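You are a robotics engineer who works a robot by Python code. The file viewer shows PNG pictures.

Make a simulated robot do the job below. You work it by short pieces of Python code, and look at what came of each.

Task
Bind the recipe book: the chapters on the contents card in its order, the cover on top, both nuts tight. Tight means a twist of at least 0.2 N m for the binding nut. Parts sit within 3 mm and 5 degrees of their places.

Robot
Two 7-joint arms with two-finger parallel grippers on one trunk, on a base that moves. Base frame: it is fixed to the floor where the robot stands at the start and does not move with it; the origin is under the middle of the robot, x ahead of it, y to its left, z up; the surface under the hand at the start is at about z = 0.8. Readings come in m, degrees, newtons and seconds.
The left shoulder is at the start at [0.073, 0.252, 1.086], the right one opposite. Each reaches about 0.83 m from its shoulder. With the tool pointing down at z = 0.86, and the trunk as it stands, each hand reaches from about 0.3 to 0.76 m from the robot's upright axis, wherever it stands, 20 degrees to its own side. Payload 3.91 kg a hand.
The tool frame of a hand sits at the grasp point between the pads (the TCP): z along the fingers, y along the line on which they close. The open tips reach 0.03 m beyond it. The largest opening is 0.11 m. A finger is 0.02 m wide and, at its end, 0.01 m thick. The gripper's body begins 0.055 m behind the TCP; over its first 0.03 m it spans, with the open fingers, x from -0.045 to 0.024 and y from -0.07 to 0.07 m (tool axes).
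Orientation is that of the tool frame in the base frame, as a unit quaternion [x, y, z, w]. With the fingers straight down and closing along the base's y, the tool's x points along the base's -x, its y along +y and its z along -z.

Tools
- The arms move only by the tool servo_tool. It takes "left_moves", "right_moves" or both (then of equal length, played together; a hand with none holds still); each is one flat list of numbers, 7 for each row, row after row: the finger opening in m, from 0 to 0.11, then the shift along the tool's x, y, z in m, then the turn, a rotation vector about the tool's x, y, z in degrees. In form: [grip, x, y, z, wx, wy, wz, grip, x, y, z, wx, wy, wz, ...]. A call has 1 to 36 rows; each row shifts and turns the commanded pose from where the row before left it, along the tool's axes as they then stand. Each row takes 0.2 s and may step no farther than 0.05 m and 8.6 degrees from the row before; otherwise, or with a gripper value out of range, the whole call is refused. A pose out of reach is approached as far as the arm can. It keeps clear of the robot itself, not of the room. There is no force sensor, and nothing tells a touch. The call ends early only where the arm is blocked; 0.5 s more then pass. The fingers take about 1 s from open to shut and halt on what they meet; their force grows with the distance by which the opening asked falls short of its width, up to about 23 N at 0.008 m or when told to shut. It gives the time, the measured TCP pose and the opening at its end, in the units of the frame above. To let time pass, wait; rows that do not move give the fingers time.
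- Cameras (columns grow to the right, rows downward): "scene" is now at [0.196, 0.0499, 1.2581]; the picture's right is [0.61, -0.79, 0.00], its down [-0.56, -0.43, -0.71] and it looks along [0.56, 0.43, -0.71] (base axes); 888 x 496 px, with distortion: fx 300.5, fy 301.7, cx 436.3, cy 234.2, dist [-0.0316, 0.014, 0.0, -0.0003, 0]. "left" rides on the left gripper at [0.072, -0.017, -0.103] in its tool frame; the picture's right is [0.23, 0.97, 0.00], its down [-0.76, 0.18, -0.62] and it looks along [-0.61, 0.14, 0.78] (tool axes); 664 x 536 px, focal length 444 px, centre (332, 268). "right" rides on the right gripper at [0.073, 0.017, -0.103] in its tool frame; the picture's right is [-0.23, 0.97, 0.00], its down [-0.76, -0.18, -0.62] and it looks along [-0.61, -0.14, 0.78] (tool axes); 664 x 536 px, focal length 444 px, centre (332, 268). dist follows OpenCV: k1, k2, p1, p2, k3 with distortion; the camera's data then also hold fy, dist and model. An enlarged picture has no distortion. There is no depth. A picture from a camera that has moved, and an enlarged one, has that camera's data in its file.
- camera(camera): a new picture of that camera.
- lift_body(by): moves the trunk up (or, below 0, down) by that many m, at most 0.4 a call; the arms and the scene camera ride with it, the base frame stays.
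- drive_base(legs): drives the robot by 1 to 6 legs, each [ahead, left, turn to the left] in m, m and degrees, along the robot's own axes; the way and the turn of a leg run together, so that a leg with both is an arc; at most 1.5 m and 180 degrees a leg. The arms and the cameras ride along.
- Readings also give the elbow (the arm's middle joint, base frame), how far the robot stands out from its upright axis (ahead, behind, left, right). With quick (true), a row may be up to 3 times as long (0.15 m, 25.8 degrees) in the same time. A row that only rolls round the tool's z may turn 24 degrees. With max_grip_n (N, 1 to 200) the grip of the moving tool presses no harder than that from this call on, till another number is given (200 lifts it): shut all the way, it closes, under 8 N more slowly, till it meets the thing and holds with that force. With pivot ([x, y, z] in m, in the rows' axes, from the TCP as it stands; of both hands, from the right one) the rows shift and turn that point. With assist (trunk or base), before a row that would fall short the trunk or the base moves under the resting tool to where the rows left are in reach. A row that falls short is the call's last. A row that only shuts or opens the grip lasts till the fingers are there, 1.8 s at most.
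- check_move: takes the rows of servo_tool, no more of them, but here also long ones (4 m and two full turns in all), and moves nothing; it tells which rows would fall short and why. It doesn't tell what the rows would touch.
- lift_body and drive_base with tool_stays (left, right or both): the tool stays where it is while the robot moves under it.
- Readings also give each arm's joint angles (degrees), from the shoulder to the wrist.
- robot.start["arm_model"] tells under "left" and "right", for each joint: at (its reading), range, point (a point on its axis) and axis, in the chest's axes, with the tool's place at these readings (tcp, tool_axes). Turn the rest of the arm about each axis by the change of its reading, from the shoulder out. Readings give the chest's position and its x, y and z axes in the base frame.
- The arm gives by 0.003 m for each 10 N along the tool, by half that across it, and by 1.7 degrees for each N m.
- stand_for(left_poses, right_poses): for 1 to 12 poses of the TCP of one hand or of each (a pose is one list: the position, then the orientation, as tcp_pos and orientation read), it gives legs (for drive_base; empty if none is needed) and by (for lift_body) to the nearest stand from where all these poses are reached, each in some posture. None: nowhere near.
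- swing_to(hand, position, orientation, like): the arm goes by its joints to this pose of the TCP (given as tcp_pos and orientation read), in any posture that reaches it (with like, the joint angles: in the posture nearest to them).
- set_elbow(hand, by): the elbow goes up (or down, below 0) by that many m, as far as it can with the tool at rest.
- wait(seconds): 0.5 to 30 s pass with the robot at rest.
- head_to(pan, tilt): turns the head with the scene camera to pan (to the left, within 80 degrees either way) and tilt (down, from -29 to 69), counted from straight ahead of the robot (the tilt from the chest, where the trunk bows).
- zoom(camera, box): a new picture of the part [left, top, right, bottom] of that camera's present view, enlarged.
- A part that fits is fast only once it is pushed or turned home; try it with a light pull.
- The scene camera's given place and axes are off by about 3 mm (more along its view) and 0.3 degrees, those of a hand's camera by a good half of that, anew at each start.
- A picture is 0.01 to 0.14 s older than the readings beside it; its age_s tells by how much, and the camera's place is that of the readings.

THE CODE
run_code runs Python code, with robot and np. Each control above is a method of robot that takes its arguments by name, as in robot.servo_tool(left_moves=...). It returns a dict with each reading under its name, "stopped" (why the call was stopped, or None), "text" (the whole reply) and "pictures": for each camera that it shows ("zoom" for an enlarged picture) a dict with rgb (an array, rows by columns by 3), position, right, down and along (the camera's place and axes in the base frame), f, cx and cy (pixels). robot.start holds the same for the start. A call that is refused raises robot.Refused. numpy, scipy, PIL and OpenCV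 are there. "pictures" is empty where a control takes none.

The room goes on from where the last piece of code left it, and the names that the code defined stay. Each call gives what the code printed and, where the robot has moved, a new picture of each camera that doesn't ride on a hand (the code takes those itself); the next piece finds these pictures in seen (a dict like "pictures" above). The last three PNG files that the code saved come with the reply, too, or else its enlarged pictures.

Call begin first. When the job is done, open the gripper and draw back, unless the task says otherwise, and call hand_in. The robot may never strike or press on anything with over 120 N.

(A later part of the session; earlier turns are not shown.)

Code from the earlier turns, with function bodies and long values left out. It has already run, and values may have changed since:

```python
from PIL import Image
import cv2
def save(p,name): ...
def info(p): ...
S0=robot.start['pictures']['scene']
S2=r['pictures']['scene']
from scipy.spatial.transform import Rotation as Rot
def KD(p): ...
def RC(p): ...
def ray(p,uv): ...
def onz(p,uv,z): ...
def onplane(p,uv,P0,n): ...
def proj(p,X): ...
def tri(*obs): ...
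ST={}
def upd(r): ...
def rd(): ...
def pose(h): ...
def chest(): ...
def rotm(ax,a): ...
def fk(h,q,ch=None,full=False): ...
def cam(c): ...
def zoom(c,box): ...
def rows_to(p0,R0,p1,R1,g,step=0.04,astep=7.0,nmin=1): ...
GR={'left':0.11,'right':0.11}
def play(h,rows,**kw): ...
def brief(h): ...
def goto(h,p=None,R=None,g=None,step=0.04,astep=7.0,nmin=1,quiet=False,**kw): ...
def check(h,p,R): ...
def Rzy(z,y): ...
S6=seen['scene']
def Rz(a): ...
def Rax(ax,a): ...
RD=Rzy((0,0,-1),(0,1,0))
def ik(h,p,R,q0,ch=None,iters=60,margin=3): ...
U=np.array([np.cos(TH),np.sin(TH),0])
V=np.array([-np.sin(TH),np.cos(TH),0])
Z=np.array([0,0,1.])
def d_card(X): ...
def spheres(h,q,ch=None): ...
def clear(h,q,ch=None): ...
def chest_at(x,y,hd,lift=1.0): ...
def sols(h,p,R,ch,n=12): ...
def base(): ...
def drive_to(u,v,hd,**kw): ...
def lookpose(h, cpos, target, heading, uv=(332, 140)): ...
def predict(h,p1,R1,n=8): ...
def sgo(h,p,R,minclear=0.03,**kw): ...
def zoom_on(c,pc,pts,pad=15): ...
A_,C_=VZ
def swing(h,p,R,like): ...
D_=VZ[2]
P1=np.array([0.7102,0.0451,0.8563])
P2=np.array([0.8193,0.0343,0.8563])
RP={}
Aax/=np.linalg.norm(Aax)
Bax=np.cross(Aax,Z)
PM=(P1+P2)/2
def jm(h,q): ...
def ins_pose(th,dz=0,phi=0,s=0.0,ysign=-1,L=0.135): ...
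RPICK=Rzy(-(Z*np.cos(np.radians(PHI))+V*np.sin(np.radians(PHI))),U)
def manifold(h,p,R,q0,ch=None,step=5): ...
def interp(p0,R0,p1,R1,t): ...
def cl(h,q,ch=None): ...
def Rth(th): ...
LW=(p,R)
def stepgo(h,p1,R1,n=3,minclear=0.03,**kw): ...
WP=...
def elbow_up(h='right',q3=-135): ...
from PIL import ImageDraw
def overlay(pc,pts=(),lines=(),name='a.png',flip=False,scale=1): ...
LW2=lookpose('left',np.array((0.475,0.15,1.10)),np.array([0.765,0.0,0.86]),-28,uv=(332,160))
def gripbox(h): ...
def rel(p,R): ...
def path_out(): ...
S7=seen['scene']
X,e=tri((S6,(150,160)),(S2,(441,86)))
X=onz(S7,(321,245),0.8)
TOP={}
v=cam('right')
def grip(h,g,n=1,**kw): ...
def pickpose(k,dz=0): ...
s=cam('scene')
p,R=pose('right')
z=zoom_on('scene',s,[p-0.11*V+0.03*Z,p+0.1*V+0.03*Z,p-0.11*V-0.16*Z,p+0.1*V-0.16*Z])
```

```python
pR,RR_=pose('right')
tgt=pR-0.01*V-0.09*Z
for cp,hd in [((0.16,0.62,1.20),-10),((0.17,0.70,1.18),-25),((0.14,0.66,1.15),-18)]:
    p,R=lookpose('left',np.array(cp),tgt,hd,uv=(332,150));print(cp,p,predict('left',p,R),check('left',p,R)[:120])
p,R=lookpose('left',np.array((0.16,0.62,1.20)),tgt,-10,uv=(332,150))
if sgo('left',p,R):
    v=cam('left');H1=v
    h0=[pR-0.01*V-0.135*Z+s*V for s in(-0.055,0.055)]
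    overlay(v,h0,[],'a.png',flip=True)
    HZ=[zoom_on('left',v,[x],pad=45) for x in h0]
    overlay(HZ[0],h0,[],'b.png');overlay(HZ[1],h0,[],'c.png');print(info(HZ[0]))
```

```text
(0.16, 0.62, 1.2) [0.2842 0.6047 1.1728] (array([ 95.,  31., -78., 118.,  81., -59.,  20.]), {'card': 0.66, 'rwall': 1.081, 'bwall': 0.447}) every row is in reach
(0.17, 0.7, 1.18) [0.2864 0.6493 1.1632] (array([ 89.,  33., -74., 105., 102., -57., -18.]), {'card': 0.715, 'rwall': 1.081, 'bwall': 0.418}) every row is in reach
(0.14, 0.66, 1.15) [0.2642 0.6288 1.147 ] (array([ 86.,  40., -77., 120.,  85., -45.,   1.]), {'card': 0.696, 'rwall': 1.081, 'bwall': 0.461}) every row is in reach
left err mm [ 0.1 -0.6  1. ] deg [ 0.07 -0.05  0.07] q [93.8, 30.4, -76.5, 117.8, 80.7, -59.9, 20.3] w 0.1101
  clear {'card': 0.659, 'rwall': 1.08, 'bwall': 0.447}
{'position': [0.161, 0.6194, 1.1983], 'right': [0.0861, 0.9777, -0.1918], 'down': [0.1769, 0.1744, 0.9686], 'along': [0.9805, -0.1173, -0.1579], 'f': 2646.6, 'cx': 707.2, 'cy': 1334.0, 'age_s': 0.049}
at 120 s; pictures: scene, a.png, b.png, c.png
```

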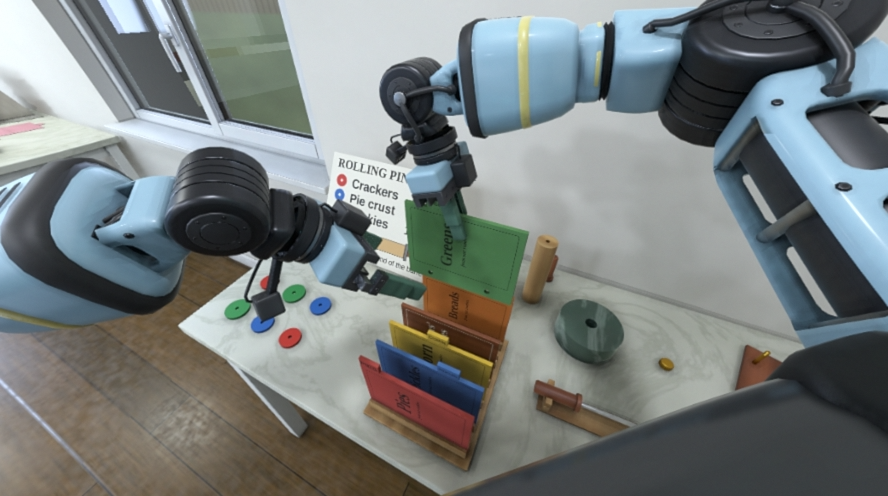

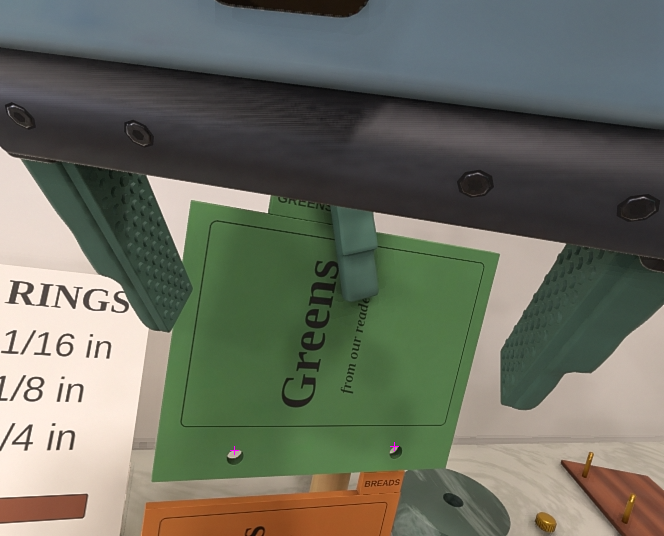

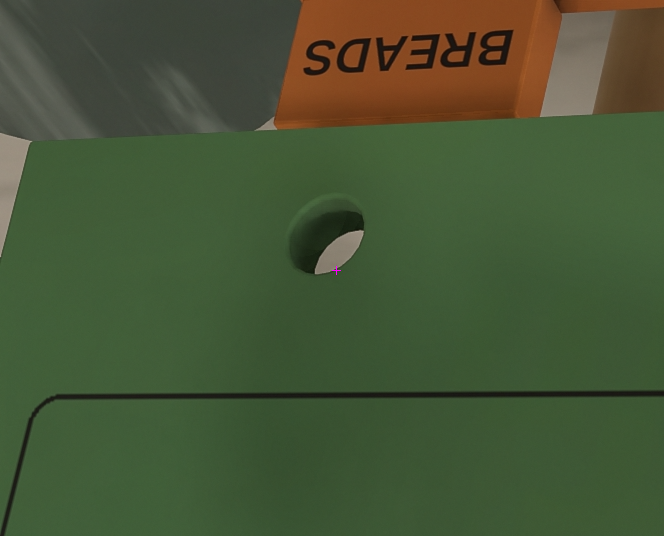

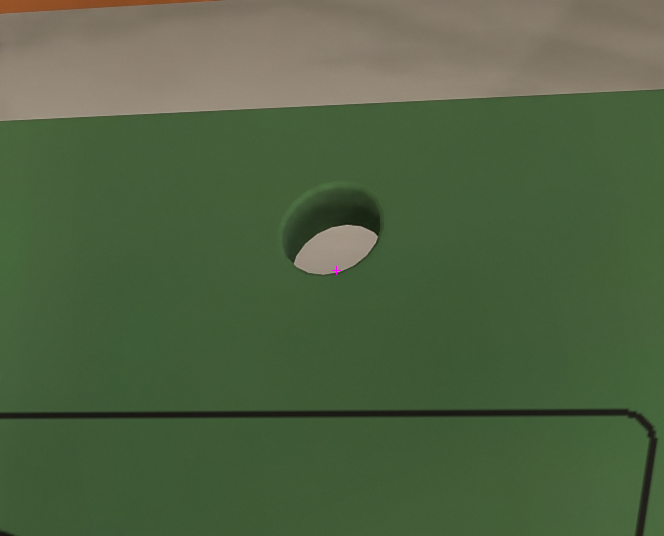

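```python
def rectify(pc,O,e1,e2,r1,r2,res):
    a=np.arange(r1[0],r1[1],res);b=np.arange(r2[0],r2[1],res)
    X=O+a[None,:,None]*e1+b[:,None,None]*e2
    c=(X-np.array(pc['position']))@RC(pc)
    uu=pc['f']*c[...,0]/c[...,2]+pc['cx'];vv=pc.get('fy',pc['f'])*c[...,1]/c[...,2]+pc['cy']
    return cv2.remap(pc['rgb'],uu.astype(np.float32),vv.astype(np.float32),cv2.INTER_CUBIC)
def gridimg(img,r1,r2,res,stepm=0.002):
    im=Image.fromarray(img).convert('RGB');d=ImageDraw.Draw(im)
    for a in np.arange(np.ceil(r1[0]/stepm),r1[1]/stepm)*stepm:
        for b in np.arange(np.ceil(r2[0]/stepm),r2[1]/stepm)*stepm:
            u=(a-r1[0])/res;v=(b-r2[0])/res;k=3 if abs(a)<1e-6 or abs(b)<1e-6 else 1
            d.line([u-k,v,u+k,v],fill=(255,0,255));d.line([u,v-k,u,v+k],fill=(255,0,255))
    return np.array(im)
# book axes in the tool frame: s along the spine (page up), d spine->fore edge, n title side
BT=RPICK.T@np.array([V,Z,-U]).T
print(BT)
pR,RR_=pose('right');s_,d_,n_=(RR_@BT).T
ims=[]
for zz,s in zip(HZ,(-0.055,0.055)):
    O=pR+(s-0.01)*s_-0.135*d_+0.0035*n_
    im=rectify(zz,O,-s_,-d_,(-0.012,0.012),(-0.012,0.02),0.00005)
    ims.append(gridimg(np.clip(im*1.6,0,255).astype(np.uint8),(-0.012,0.012),(-0.012,0.02),0.00005))
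Image.fromarray(np.hstack(ims[::-1])).save('a.png')
for uv in [(664-1-191,536-1-201),(664-1-499,536-1-254),(664-1-152,536-1-481)]:
    X=onplane(H1,uv,pR+0.0035*n_,n_)-pR;print(X@s_,X@d_)
for pc,w,P in[(C_,24.5,P1),(D_,22.5,P1)]:
    print(w/pc['f']*((P-0.02*Z-np.array(pc['position']))@np.array(pc['along'])))
o=np.array(D_['position']);e=np.cross(Z,P1-o);e/=np.linalg.norm(e)
im=rectify(D_,P1,e,-Z,(-0.012,0.012),(-0.006,0.055),0.0001)
Image.fromarray(gridimg(im,(-0.012,0.012),(-0.006,0.055),0.0001)).save('b.png')
```

```text
[[ 0.9397 -0.342  -0.    ]
 [-0.     -0.     -1.    ]
 [-0.342  -0.9397  0.    ]]
0.0890306576723979 0.007074318407120271
-0.10899744833118258 0.007957851155864231
0.08762786076301315 -0.15152544388547398
0.007989995836802663
0.007646262678132678
at 120 s; pictures: a.png, b.png
```

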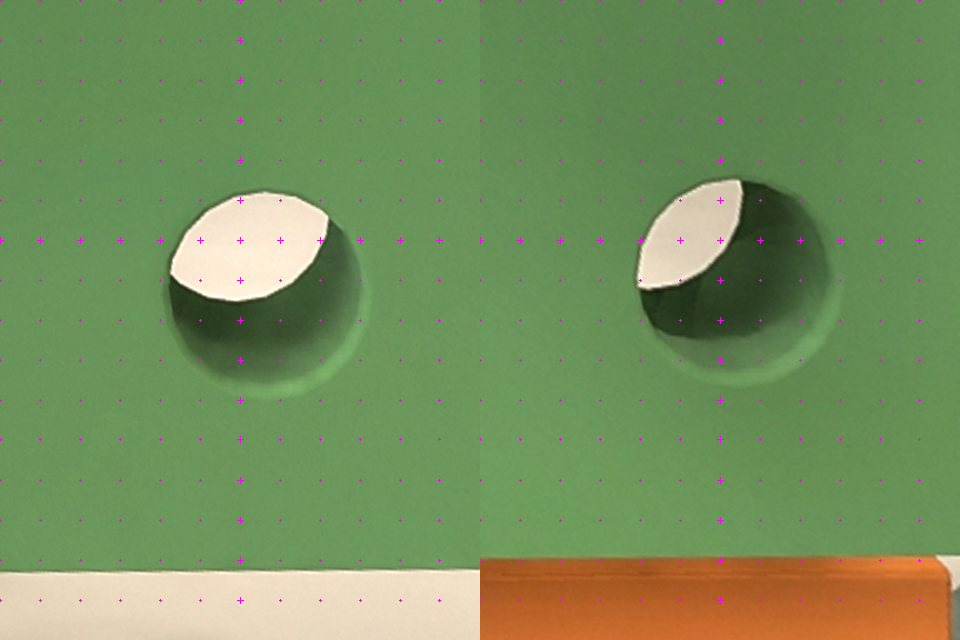

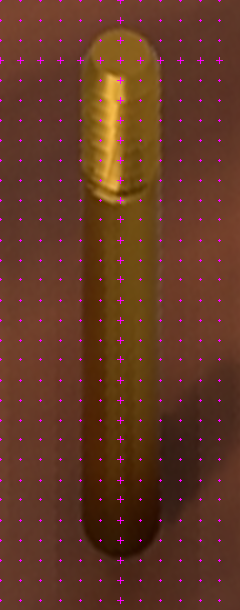

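```python
LPARK=((0.36,0.30,1.25),Rz(-80)@Rax((0,1,0),-25)@RD)
def to_book():
    if not sgo('left',*rel(*LPARK),quiet=True): return False
    drive_to(0.117,-0.13,base()[2])
    if abs(base()[2]-55)>1: drive_to(0.117,-0.13,55)
    ok=stepgo('right',*WP[0],1,quiet=True,step=0.025) and stepgo('right',*WP[1],2,quiet=True,step=0.025,astep=5) and stepgo('right',*WP[2],2,quiet=True,step=0.025,astep=5)
    if not ok: return False
    elbow_up()
    ok=stepgo('right',*WP[3],2,quiet=True,step=0.025,astep=5)
    elbow_up();brief('right')
    return ok
ok=to_book()
if ok:
    sgo('left',*LW);sgo('left',*LW2)
    v=cam('left');overlay(v,[P1,P2],[],'a.png',flip=True)
```

```text
clear {'card': 0.793, 'rwall': 1.082, 'bwall': 0.656}
base u,v,hd 0.12065476663454155 -0.13317626398260435 55.1 None
  clear {'card': 0.193, 'rwall': 0.284, 'bwall': 0.147}
  clear {'card': 0.17, 'rwall': 0.285, 'bwall': 0.082}
  clear {'card': 0.145, 'rwall': 0.174, 'bwall': 0.071}
  clear {'card': 0.118, 'rwall': 0.115, 'bwall': 0.068}
  clear {'card': 0.08, 'rwall': 0.092, 'bwall': 0.066}
dz 0.0389 [  97.   73. -135.   87.   33.   41.  -44.]
None [96.3, 73.5, -134.3, 87.6, 31.5, 40.9, -43.6] {'card': 0.105, 'rwall': 0.117, 'bwall': 0.066} tool moved [-0.0014  0.0004 -0.0004]
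  clear {'card': 0.085, 'rwall': 0.082, 'bwall': 0.072}
  clear {'card': 0.078, 'rwall': 0.072, 'bwall': 0.079}
dz 0.0055 [  84.   81. -135.   77.   35.   64.  -54.]
None [74.5, 81.6, -123.8, 77.0, 31.7, 63.5, -52.2] {'card': 0.078, 'rwall': 0.071, 'bwall': 0.079} tool moved [-0.0001  0.      0.    ]
right p [ 0.7619 -0.091   0.9246] z [-0.251   0.9447 -0.2111] y [-0.0227 -0.2238 -0.9744] w 0.0001 q [74.5, 81.6, -123.8, 77.0, 31.7, 63.5, -52.2] elb [0.664, -0.3749, 1.215]
left err mm [ 1.3 -0.6  0.7] deg [ 0.24  0.1  -0.14] q [91.8, 32.2, -69.1, 100.3, 116.8, -73.0, -37.7] w 0.1101
  clear {'card': 0.379, 'rwall': 0.667, 'bwall': 0.422}
left err mm [-0.8  0.3 -0.8] deg [-0.29  0.08  0.01] q [90.6, -12.7, -89.5, 65.1, 91.2, -60.2, -10.8] w 0.1101
  clear {'card': 0.084, 'rwall': 0.573, 'bwall': 0.257}
at 145 s; pictures: scene, a.png
```

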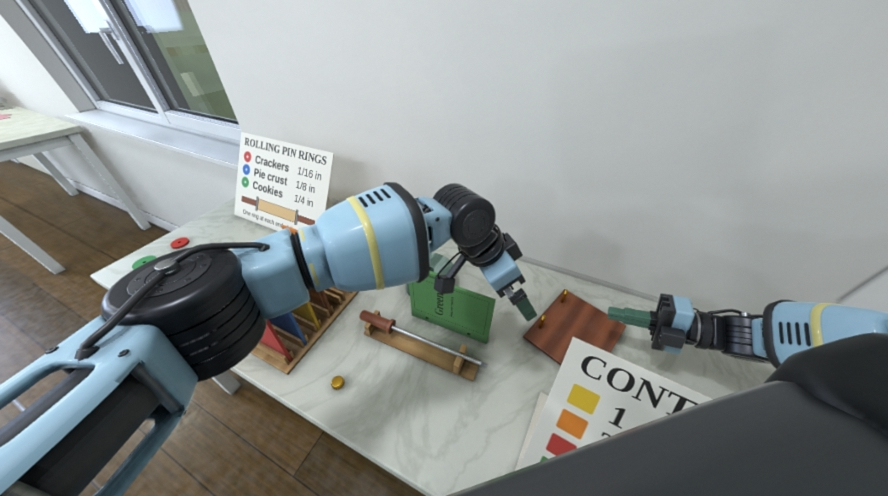

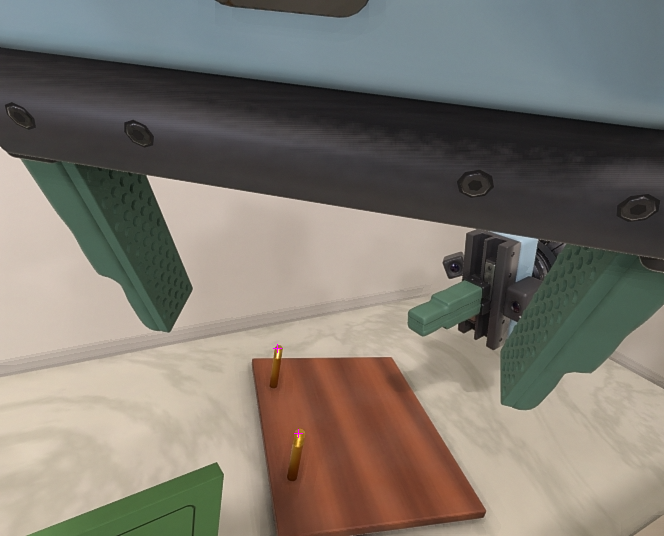

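```python
sgo('left',*LW)
s=cam('scene');S8=s
z=zoom('scene',[340,230,600,400]);save(z,'a.png');S8z=z
p,R=lookpose('left',np.array([0.30,0.30,1.20]),np.array([0.58,0.25,0.87]),-12,uv=(332,150))
if sgo('left',p,R):
    F1=cam('left');overlay(F1,[],[],'b.png',flip=True)
```

```text
left err mm [ 0.2 -0.8  0.1] deg [-0.32 -0.14 -0.03] q [90.7, 32.1, -68.1, 100.3, 116.4, -73.1, -37.7] w 0.1101
  clear {'card': 0.379, 'rwall': 0.667, 'bwall': 0.423}
left err mm [-0.7  3.   1.8] deg [ 0.35 -0.22 -0.13] q [101.7, 22.8, -87.1, 93.9, 95.8, -76.3, 1.9] w 0.1101
  clear {'card': 0.313, 'rwall': 0.667, 'bwall': 0.387}
at 149 s; pictures: scene, a.png, b.png
```

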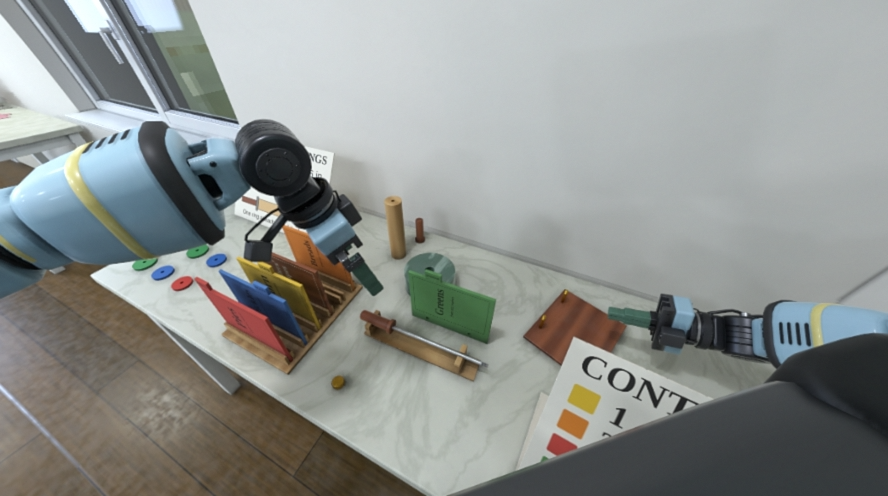

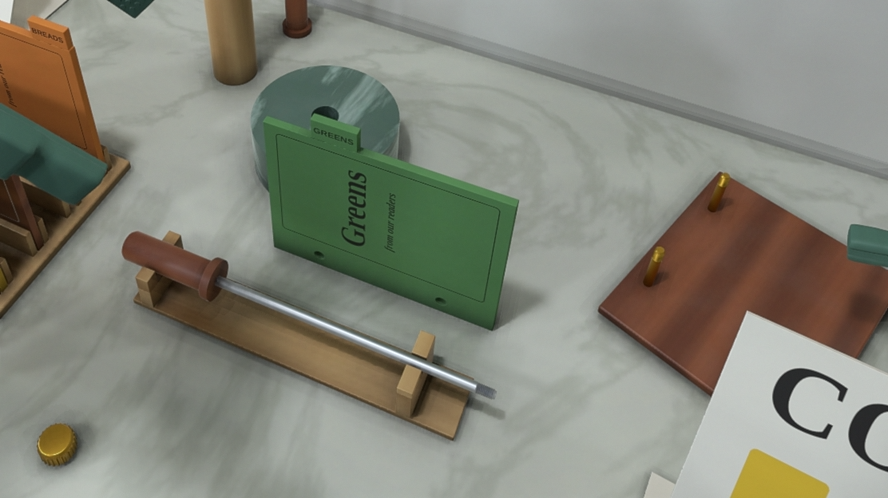

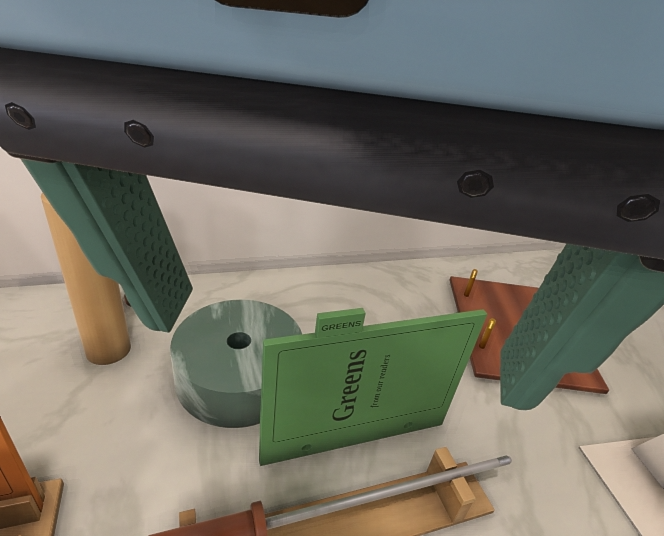

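```python
fl=lambda uv:(663-uv[0],535-uv[1])
for n,a,b in [('TL',(263,341),(265,123)),('TR',(486,313),(517,205)),('BL',(260,464),(274,246)),('BR',(442,424),(493,327))]:
    X,e=tri((F1,fl(a)),(S8z,b));print(n,X,X@U,X@V,e)
    X=onz(F1,fl(a),0.8 if n[0]=='B' else 0.96);print('   ',X,X@U,X@V)
print(ST['time_s'])
```

```text
TL [0.5418 0.3164 0.953 ] 0.6043802398180224 0.16856772857229146 [array([-2.4, -7.4]), array([ 1. , -7.6])]
    [0.5425 0.3185 0.96  ] 0.6055488123701405 0.17041142110746113
TR [0.5971 0.123  0.9528] 0.6087981989147568 -0.0325811933116186 [array([-1.1, -3. ]), array([ 0.7, -4. ])]
    [0.5924 0.1279 0.96  ] 0.6054996727324914 -0.0266464958368958
BL [0.5415 0.3165 0.7899] 0.6040554875458839 0.16871574742039905 [array([-0.6, -5.2]), array([ 2., -5.])]
    [0.5407 0.3172 0.8   ] 0.6034551387923293 0.169614114227203
BR [0.5974 0.122  0.7911] 0.6087884237452187 -0.033620982644222135 [array([-0.5, -2. ]), array([ 0.9, -2.6])]
    [0.5935 0.1258 0.8   ] 0.6059633797424713 -0.02886876894624343
149.3
at 149 s; pictures: none, as the robot has not moved
```

```python
p,R=lookpose('left',np.array([0.24,0.30,1.15]),np.array([0.57,0.22,0.93]),-12,uv=(332,150))
sgo('left',p,R)
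GR['right']=0.034
ok=stepgo('right',*WP[2],2,quiet=True) and stepgo('right',*WP[1],2,quiet=True) and stepgo('right',*WP[0],2,quiet=True)
TOP['g']=0.609*U+0.071*V+0.96*Z
p,R=pickpose('g',0.07)
sgo('right',p+0.06*Z,R);sgo('right',p,R)
v=cam('right')
overlay(v,[],[[TOP['g']-0.1*V,TOP['g']+0.1*V],[p,p-0.07*Z]],'a.png')
v=cam('left');overlay(v,[pose('right')[0]],[[TOP['g']-0.1*V,TOP['g']+0.1*V]],'b.png',flip=True)
```

```text
left err mm [ 0.8 -2.8 -0.8] deg [-0.01  0.32  0.13] q [92.9, 37.6, -83.4, 111.0, 90.6, -60.9, 1.0] w 0.1101
  clear {'card': 0.334, 'rwall': 0.667, 'bwall': 0.446}
  clear {'card': 0.084, 'rwall': 0.083, 'bwall': 0.072}
  clear {'card': 0.096, 'rwall': 0.109, 'bwall': 0.066}
  clear {'card': 0.134, 'rwall': 0.131, 'bwall': 0.07}
  clear {'card': 0.144, 'rwall': 0.201, 'bwall': 0.073}
  clear {'card': 0.176, 'rwall': 0.284, 'bwall': 0.082}
  clear {'card': 0.196, 'rwall': 0.284, 'bwall': 0.147}
right err mm [ 1.3 -1.1 -0.5] deg [-0.01 -0.25 -0.21] q [114.9, 12.0, -122.6, 66.5, -63.6, 92.0, -4.0] w 0.0342
  clear {'card': 0.192, 'rwall': 0.283, 'bwall': 0.206}
right err mm [-2.   0.7  0. ] deg [-0.07 -0.42  0.3 ] q [109.0, 10.9, -123.9, 65.4, -66.6, 87.1, -3.5] w 0.0342
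  clear {'card': 0.172, 'rwall': 0.283, 'bwall': 0.209}
at 162 s; pictures: scene, a.png, b.png
```

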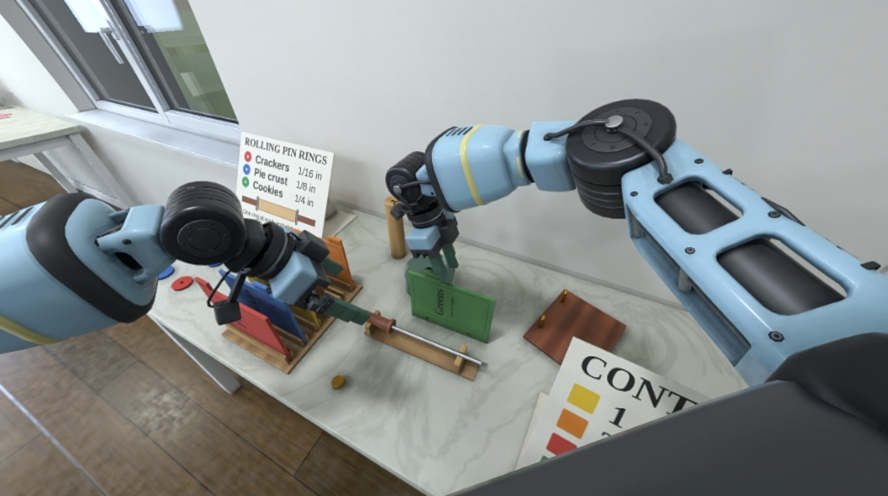

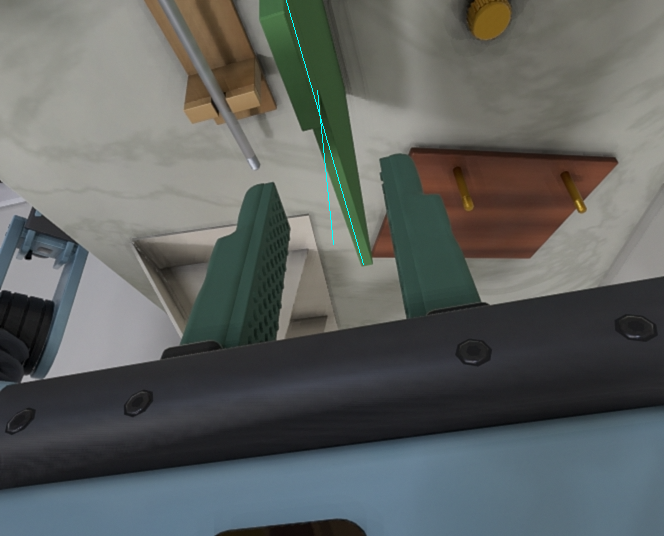

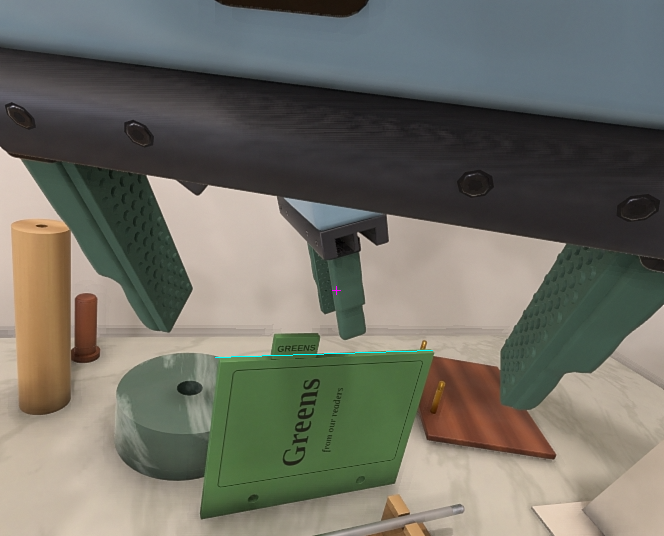

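```python
def pickpose(k,dz=0,depth=0.017):
    return TOP[k]+0.01*V-depth*Z+dz*Z+0.0005*U,RPICK
goto('right',*pickpose('g',0.05))
goto('right',*pickpose('g',0),step=0.012)
grip('right',0.0,2,max_grip_n=200)
brief('right')
def gmask(pc):
    a=pc['rgb'].astype(float);return (a[...,1]>1.25*a[...,0])&(a[...,1]>1.35*a[...,2])
T0=cam('right')
p,R=pose('right')
goto('right',p+0.008*Z,R,step=0.004)
T1=cam('right');print(ST['time_s'])
upd(robot.wait(seconds=8));T2=cam('right');print(ST['time_s'],ST['right_width'])
Image.fromarray(np.hstack([t['rgb'][0:400,150:480] for t in(T0,T1,T2)])).save('a.png')
```

```text
right err mm [0.6 1.9 0.7] deg [ 0.08  0.42 -0.25] q [105.9, 10.5, -124.2, 63.2, -67.4, 85.3, -4.0] w 0.0342
right err mm [ 1.1 -1.1 -0.5] deg [-0.3   0.05  0.3 ] q [101.2, 8.6, -127.1, 60.1, -68.4, 81.1, -4.9] w 0.0342
width 0.007
right p [0.57   0.2319 0.9425] z [ 0.0878 -0.3353 -0.938 ] y [ 0.9659  0.2589 -0.0022] w 0.007 q [101.2, 8.6, -127.1, 60.1, -68.4, 81.1, -5.0] elb [0.5695, 0.022, 1.2602]
right err mm [-0.4 -0.6 -0.9] deg [0. 0. 0.] q [102.1, 8.9, -126.7, 60.9, -68.2, 81.7, -4.7] w 0.007
166.3
174.3 0.007
at 174 s; pictures: scene, a.png
```

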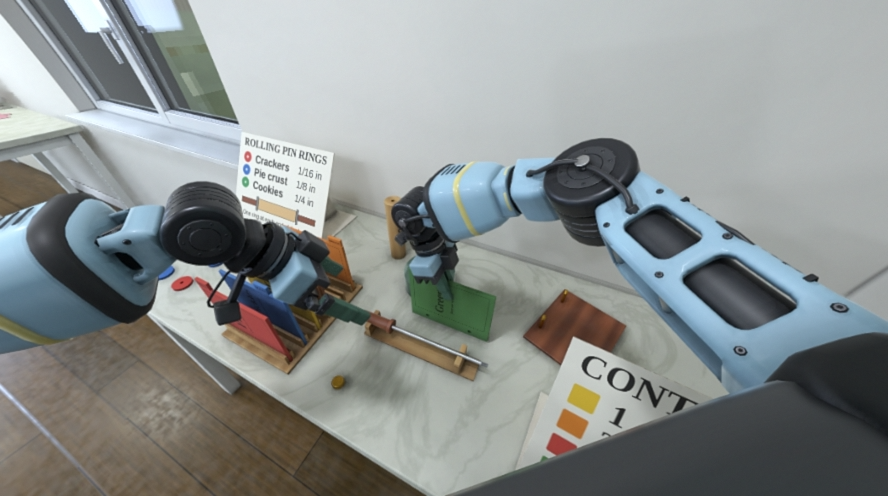

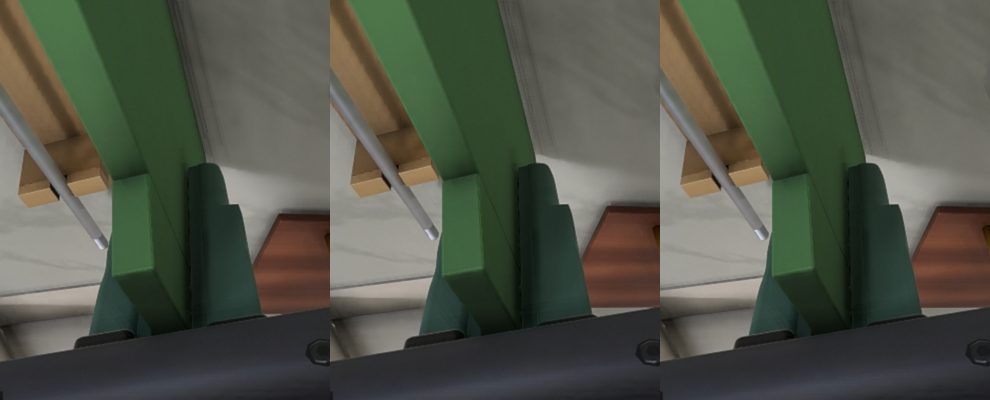

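```python
p,R=pose('left')
sgo('left',p+[-0.03,0,0.06],R)
T3=cam('right');print(ST['right_width'],ST['time_s'])
x,y,h=base();b=np.array([x,y,0])
drive_to(b@U,b@V+0.08,h)
T4=cam('right');print(ST['right_width'],ST['time_s']);brief('right')
Image.fromarray(np.hstack([t['rgb'][0:400,150:480] for t in(T2,T3,T4)])).save('a.png')
```

```text
left err mm [ 0.7 -0.3 -0.5] deg [-0.02 -0.11  0.01] q [98.2, 42.0, -79.5, 114.9, 97.7, -65.7, 1.6] w 0.1101
  clear {'card': 0.374, 'rwall': 0.666, 'bwall': 0.476}
0.007 175.2
base u,v,hd 0.11938503625689803 -0.05644238759956157 55.0 None
0.007 176.8
right p [0.549  0.3089 0.9521] z [ 0.0871 -0.3326 -0.939 ] y [ 0.9663  0.2574 -0.0015] w 0.007 q [102.1, 9.1, -126.7, 61.3, -68.3, 81.4, -4.5] elb [0.55, 0.0958, 1.2691]
at 177 s; pictures: scene, a.png
```

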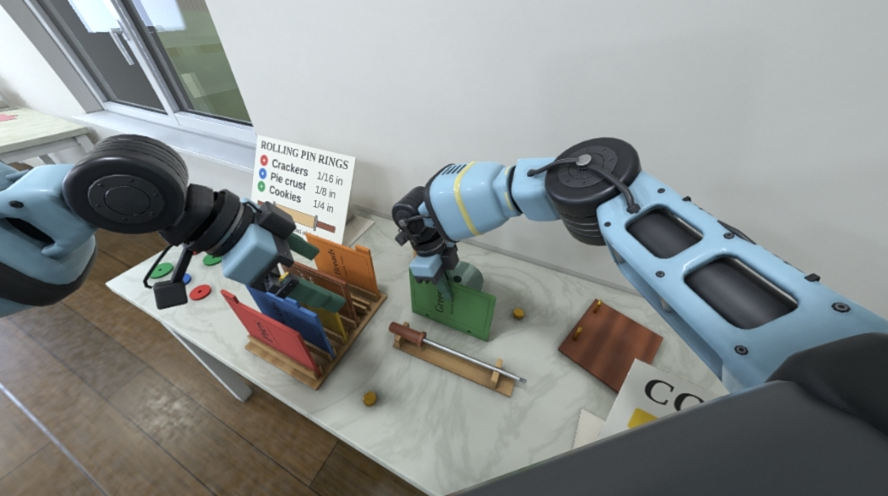

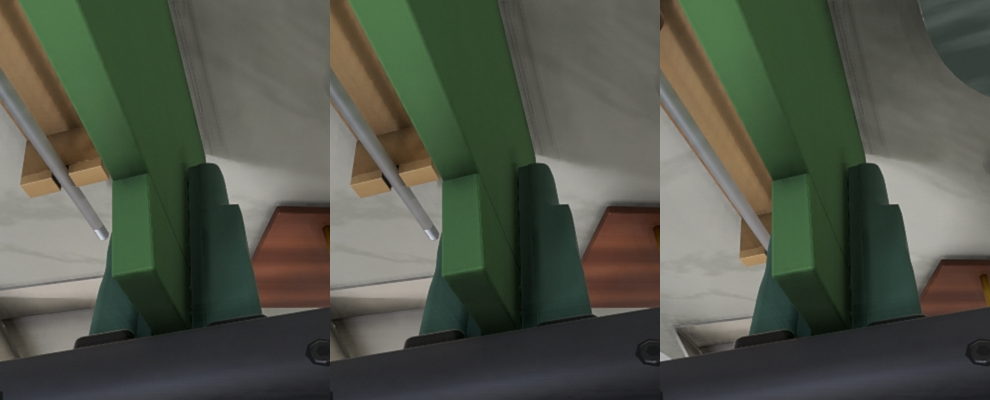

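```python
p,R=pose('right')
r=goto('right',p+0.03*V,R,step=0.025)
T5=cam('right');print(ST['right_width'],ST['time_s'])
x,y,h=base();b=np.array([x,y,0])
r=drive_to(b@U,b@V-0.10,h)
T6=cam('right');print(r['text'])
Image.fromarray(np.hstack([t['rgb'][0:400,150:480] for t in(T4,T5,T6)])).save('a.png')
```

```text
right err mm [-0.5 -0.2 -1.1] deg [0. 0. 0.] q [99.0, 3.2, -125.6, 49.7, -67.4, 84.5, -8.7] w 0.007
0.007 177.6
base u,v,hd 0.12123573589530616 -0.15421224446172743 55.0 None
time_s: 179.3
left_tcp_pos: [0.3333, 0.2565, 1.1632]
left_orientation: [0.136, 0.947, -0.073, 0.283]
left_width: 0.1101
left_joint angles: [98.2, 42.0, -79.5, 114.7, 97.8, -65.8, 1.4]
left_elbow: [-0.063, 0.3633, 1.2669]
right_tcp_pos: [0.5678, 0.2409, 0.9516]
right_orientation: [0.6, 0.781, -0.106, 0.137]
right_width: 0.007
right_joint angles: [99.1, 3.3, -125.6, 49.8, -67.4, 84.4, -8.7]
right_elbow: [0.5492, 0.0192, 1.2509]
trunk travel left (down, up): [-0.511, 0.003]
robot x, y, heading: [0.1564, -0.1184, 55.0]
stands out: [0.639, 0.28, 0.52, 0.328]
chest position: [0.1455, -0.131, 1.2601]
chest axes: [[0.5665, 0.8133, -0.133], [-0.8205, 0.5716, 0.0004], [0.0764, 0.1089, 0.9911]]
head pan, tilt: [-15.1, 39.9]
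at 179 s; pictures: scene, a.png
```

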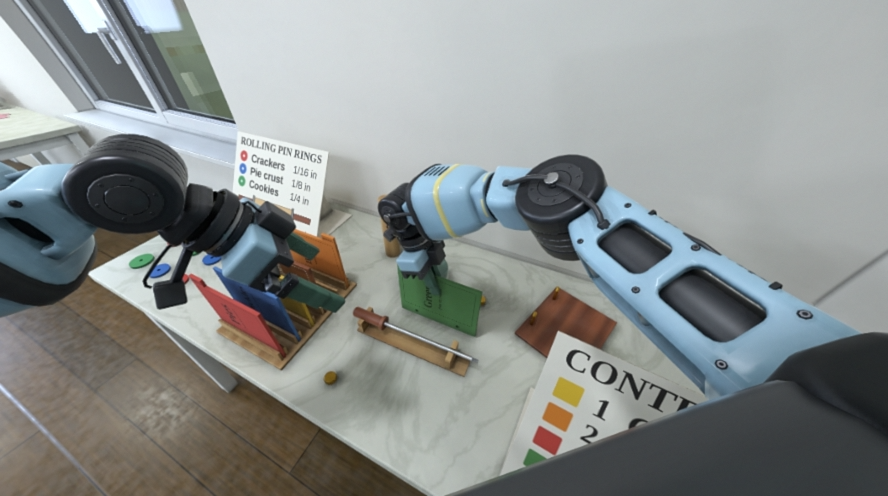

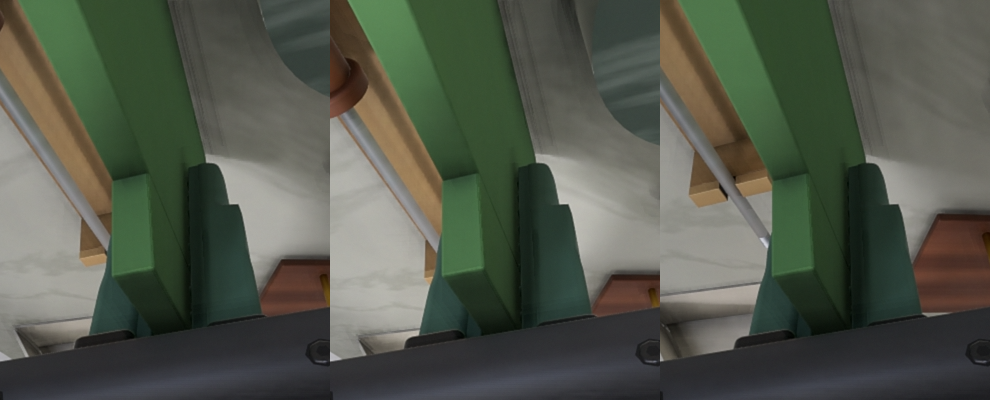

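```python
drive_to(0.118,-0.13,base()[2])
def slipcheck(ref,pc=None):
    pc=pc or cam('right')
    a=cv2.GaussianBlur(cv2.cvtColor(ref['rgb'],cv2.COLOR_RGB2GRAY),(3,3),0)
    return pc
HIST=[]
def carry(p1,R1,n,step=0.025,astep=5):
    p0,R0=pose('right')
    for t in np.linspace(0,1,n+1)[1:]:
        if not sgo('right',*interp(p0,R0,np.array(p1,float),R1,t),quiet=True,step=step,astep=astep): return False
        HIST.append(cam('right'));print('w',ST['right_width'],'t',ST['time_s'])
        if ST['right_width']<0.005: print('LOST');return False
    return True
def strip(L,name='a.png',box=(150,0,480,400)):
    ims=[t['rgb'][box[1]:box[3],box[0]:box[2]] for t in L]
    while len(ims)%4: ims.append(ims[0]*0)
    Image.fromarray(np.vstack([np.hstack(ims[i:i+4]) for i in range(0,len(ims),4)])).save(name)
p,R=pose('right')
ok=carry(p+0.11*Z,R,1) and carry((0.65,0.17,1.09),RPICK,1) and carry(*WP[1],3)
strip([T6]+HIST)
```

```text
base u,v,hd 0.11255658708735947 -0.13291265817538098 55.2 None
  clear {'card': 0.18, 'rwall': 0.286, 'bwall': 0.209}
w 0.007 t 182.0
  clear {'card': 0.191, 'rwall': 0.286, 'bwall': 0.143}
w 0.007 t 183.6
  clear {'card': 0.179, 'rwall': 0.287, 'bwall': 0.096}
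w 0.007 t 185.6
  clear {'card': 0.165, 'rwall': 0.252, 'bwall': 0.068}
w 0.007 t 187.6
  clear {'card': 0.145, 'rwall': 0.18, 'bwall': 0.072}
w 0.007 t 189.7
at 190 s; pictures: scene, a.png
```

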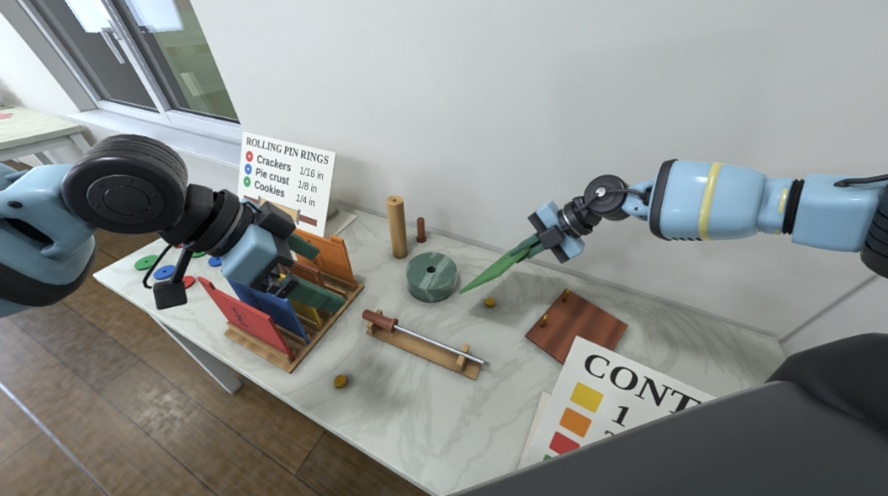

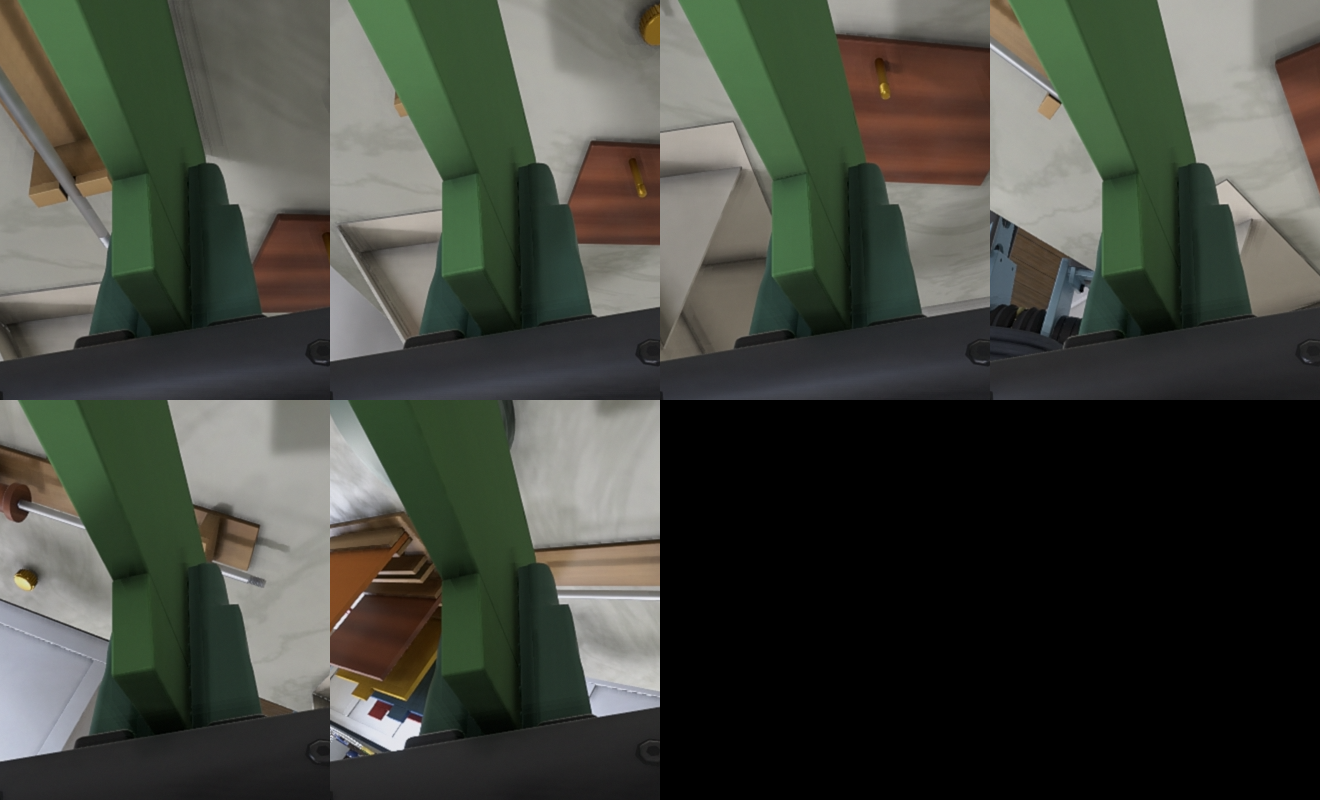

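```python
HIST=[]
ok=carry(*WP[2],2)
if ok:
    elbow_up()
    ok=carry(*WP[3],2)
    elbow_up()
strip([T6]+HIST)
for cp,hd in [((0.60,0.10,1.22),170),((0.58,0.12,1.18),160),((0.56,0.12,1.15),160)]:
    p,R=lookpose('left',np.array(cp),np.array([0.765,0.03,0.86]),hd,uv=(332,150));print(cp,p,R[:,2])
    for q in sols('left',p,R,None,14):
        P=fk('left',q,None,True)[2];print('   ',np.round(q),P[3])
```

```text
clear {'card': 0.117, 'rwall': 0.119, 'bwall': 0.07}
w 0.007 t 191.0
  clear {'card': 0.078, 'rwall': 0.098, 'bwall': 0.067}
w 0.007 t 192.4
dz 0.0374 [  96.   73. -135.   86.   31.   41.  -43.]
None [92.9, 73.4, -131.0, 86.0, 29.5, 41.1, -41.5] {'card': 0.101, 'rwall': 0.119, 'bwall': 0.066} tool moved [-0.0001 -0.0004  0.0002]
  clear {'card': 0.084, 'rwall': 0.09, 'bwall': 0.074}
w 0.007 t 195.3
  clear {'card': 0.076, 'rwall': 0.073, 'bwall': 0.078}
w 0.007 t 196.4
dz 0.0046 [  84.   81. -134.   77.   34.   65.  -53.]
None [74.4, 82.3, -122.7, 76.4, 30.6, 64.0, -51.1] {'card': 0.076, 'rwall': 0.073, 'bwall': 0.078} tool moved [-0.0002  0.0002  0.    ]
(0.6, 0.1, 1.22) [0.6278 0.0755 1.0974] [ 0.7412 -0.1402 -0.6565]
    [ 115.  -19. -116.   74.   79.  -23. -132.] [0.2232 0.2168 1.3343]
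    [  69.  -20.  -63.   74. -141.   65.   13.] [0.2118 0.1957 1.1182]
    [  69.  -20.  -63.   74. -141.   65.   13.] [0.2118 0.1957 1.1182]
    [  92.  -14.  -90.   74.   60.  -46. -147.] [0.2138 0.2457 1.2236]
    [  69.  -20.  -63.   74.   39.  -65. -167.] [0.2118 0.1958 1.1183]
    [  79.  -16.  -75.   74. -131.   57.   23.] [0.2115 0.2278 1.1618]
(0.58, 0.12, 1.18) [0.6187 0.0912 1.0613] [ 0.7865 -0.2529 -0.5634]
    [  81.   -9.  -86.   76.   58.  -38. -164.] [0.1863 0.2627 1.1646]
    [ 110.  -16. -121.   76.   57.  -10. -122.] [0.2134 0.242  1.3074]
    [  56.  -17.  -55.   76. -141.   59.   -8.] [0.1825 0.1816 1.0617]
    [ 105.  -13. -114.   76. -117.   15.   44.] [0.207  0.2556 1.2824]
    [ 117.  -20. -129.   76.    9.   -5.  -63.] [0.2224 0.2168 1.3369]
    [  53.  -20.  -51.   76. -144.   62.  -13.] [0.1841 0.1618 1.0519]
    [ 109.  -15. -120.   76.   59.  -11. -125.] [0.2123 0.2446 1.3032]
(0.56, 0.12, 1.15) [0.6091 0.0896 1.0356] [ 0.8347 -0.2542 -0.4886]
    [ 43. -20. -47.  80.  32. -58. 160.] [0.1626 0.133  1.0171]
    [ 114.  -20. -133.   80.  155.   15.  149.] [0.224  0.2211 1.3211]
    [  68.   -7.  -77.   80.   45.  -39. -169.] [0.1635 0.2473 1.0973]
    [ 43. -20. -47.  80.  32. -58. 160.] [0.1626 0.1333 1.0172]
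    [ 112.  -18. -130.   80.  -15.  -13.  -45.] [0.2192 0.2326 1.3097]
    [ 48. -16. -54.  80.  36. -54. 167.] [0.16   0.1639 1.0273]
    [  68.   -7.  -78.   80.   45.  -39. -169.] [0.1635 0.2473 1.0973]
    [ 105.  -13. -122.   80.   11.  -13.  -82.] [0.208  0.2547 1.2797]
at 197 s; pictures: scene, a.png
```

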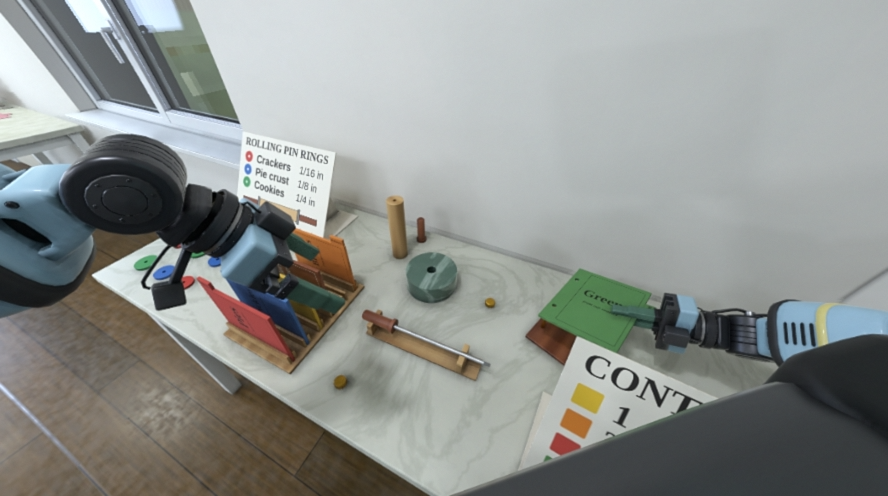

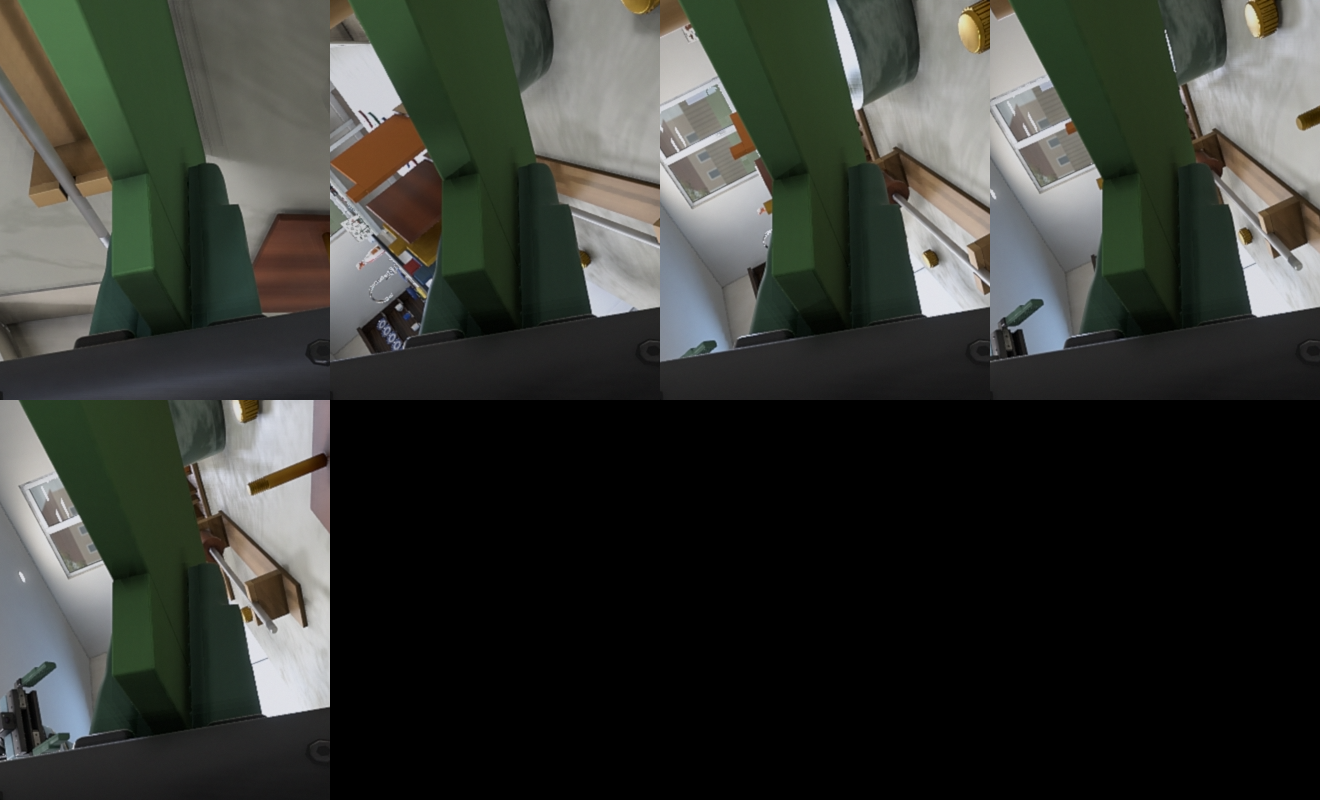

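```python
LS=lookpose('left',np.array((0.62,0.12,1.19)),np.array([0.765,0.03,0.86]),165,uv=(332,150));print(LS)
pm=np.array([0.42,0.24,1.20])
sgo('left',*LW)
p,R=pose('left')
Rm=R@Rz(100)
sgo('left',pm,Rm)
sgo('left',pm+[0.05,-0.03,0],LS[1])
print(predict('left',*LS),check('left',*LS))
```

```text
(array([0.6451, 0.089 , 1.0683]), array([[ 0.6329, -0.2771,  0.7229],
       [-0.152 , -0.9601, -0.2349],
       [ 0.7591,  0.0387, -0.6498]]))
left err mm [ 1.6 -0.6 -0.1] deg [-0.01 -0.24  0.14] q [92.2, 31.8, -70.3, 99.9, 117.3, -71.6, -38.1] w 0.1101
  clear {'card': 0.378, 'rwall': 0.67, 'bwall': 0.423}
left err mm [-0.2 -1.1 -1.4] deg [ 0.03 -0.13 -0.1 ] q [86.0, 19.2, -60.4, 89.1, 107.2, -79.6, -136.7] w 0.1101
  clear {'card': 0.344, 'rwall': 0.67, 'bwall': 0.361}
left err mm [-0.2  1.6  0.2] deg [ 0.06  0.18 -0.09] q [87.3, 17.5, -66.2, 102.8, 76.8, -63.4, -167.9] w 0.1101
  clear {'card': 0.276, 'rwall': 0.67, 'bwall': 0.382}
(array([  80.,  -17.,  -78.,   64.,   63.,  -47., -171.]), {'card': 0.071, 'rwall': 0.548, 'bwall': 0.244}) every row is in reach
at 204 s; pictures: scene
```

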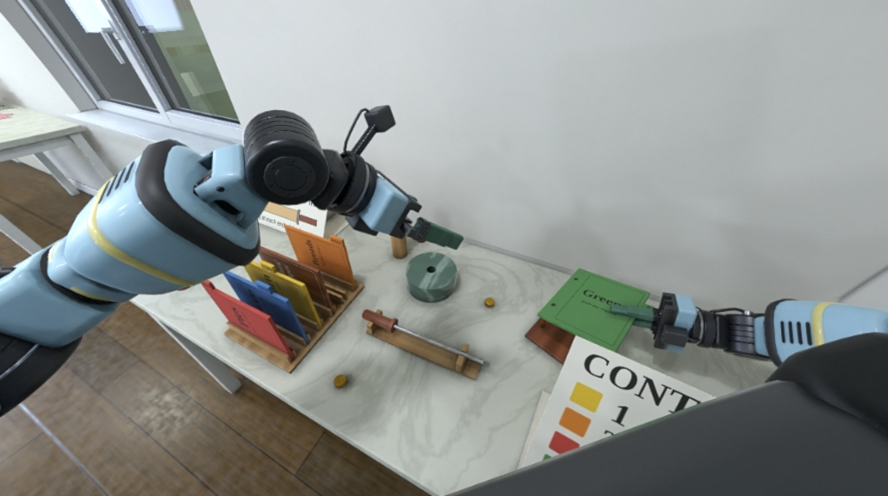

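```python
sgo('left',*LS)
BT=Rot.from_matrix(BT).as_matrix() if np.linalg.det(BT)>0 else BT
print(np.linalg.det(BT))
HB=np.array([-0.01,-0.128,0.0])   # hole midpoint in (s,d,n) from the TCP
def bookR(th,psi=0,rho=0):
    d=Bax*np.cos(np.radians(th))+Z*np.sin(np.radians(th));n=np.cross(d,Aax)
    F=np.array([Aax,d,n]).T
    return Rz(psi)@Rax(Bax,rho)@F@BT.T
def holdpose(H,th,psi=0,rho=0):
    R=bookR(th,psi,rho);return np.array(H)-R@BT@HB,R
def holes():
    p,R=pose('right');F=R@BT;H=p+F@HB;return H,F
def lowz(p,R): return min((p+R@[x,y,-0.058])[2] for x in(-0.024,0.024) for y in(-0.066,0.066))
p,R=holdpose(PM+0.03*Bax+0.010*Z,6);print(p,lowz(p,R))
sgo('right',p+0.02*Z,R,step=0.02,astep=4);sgo('right',p,R,step=0.01)
v=cam('left');H,F=holes()
hp=[H+s*F[:,0]+0.0035*F[:,2] for s in(-0.055,0.055)]
overlay(v,[P1,P2]+hp,[],'a.png')
ZA=[zoom_on('left',v,[P,h],pad=25) for P,h in zip((P1,P2),hp)]
overlay(ZA[0],[P1,hp[0]],[],'b.png');overlay(ZA[1],[P2,hp[1]],[],'c.png')
```

```text
left err mm [ 0.3 -0.1 -2.1] deg [-0.09  0.2  -0.04] q [81.8, -16.8, -81.5, 63.1, 65.3, -45.4, -170.3] w 0.1101
  clear {'card': 0.07, 'rwall': 0.547, 'bwall': 0.244}
-1.0000000000000004
[ 0.7592 -0.1178  0.8797] 0.8188802063287245
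right err mm [-0.   1.  -1.2] deg [ 0.43 -0.06  0.06] q [63.0, 75.5, -123.3, 65.9, 42.4, 79.1, -61.5] w 0.007
  clear {'card': 0.057, 'rwall': 0.094, 'bwall': 0.089}
right err mm [-0.6 -2.2  0.6] deg [-0.09  0.2   0.04] q [59.6, 72.3, -123.1, 61.7, 44.5, 81.1, -61.9] w 0.007
  clear {'card': 0.05, 'rwall': 0.105, 'bwall': 0.09}
at 208 s; pictures: scene, a.png, b.png, c.png
```

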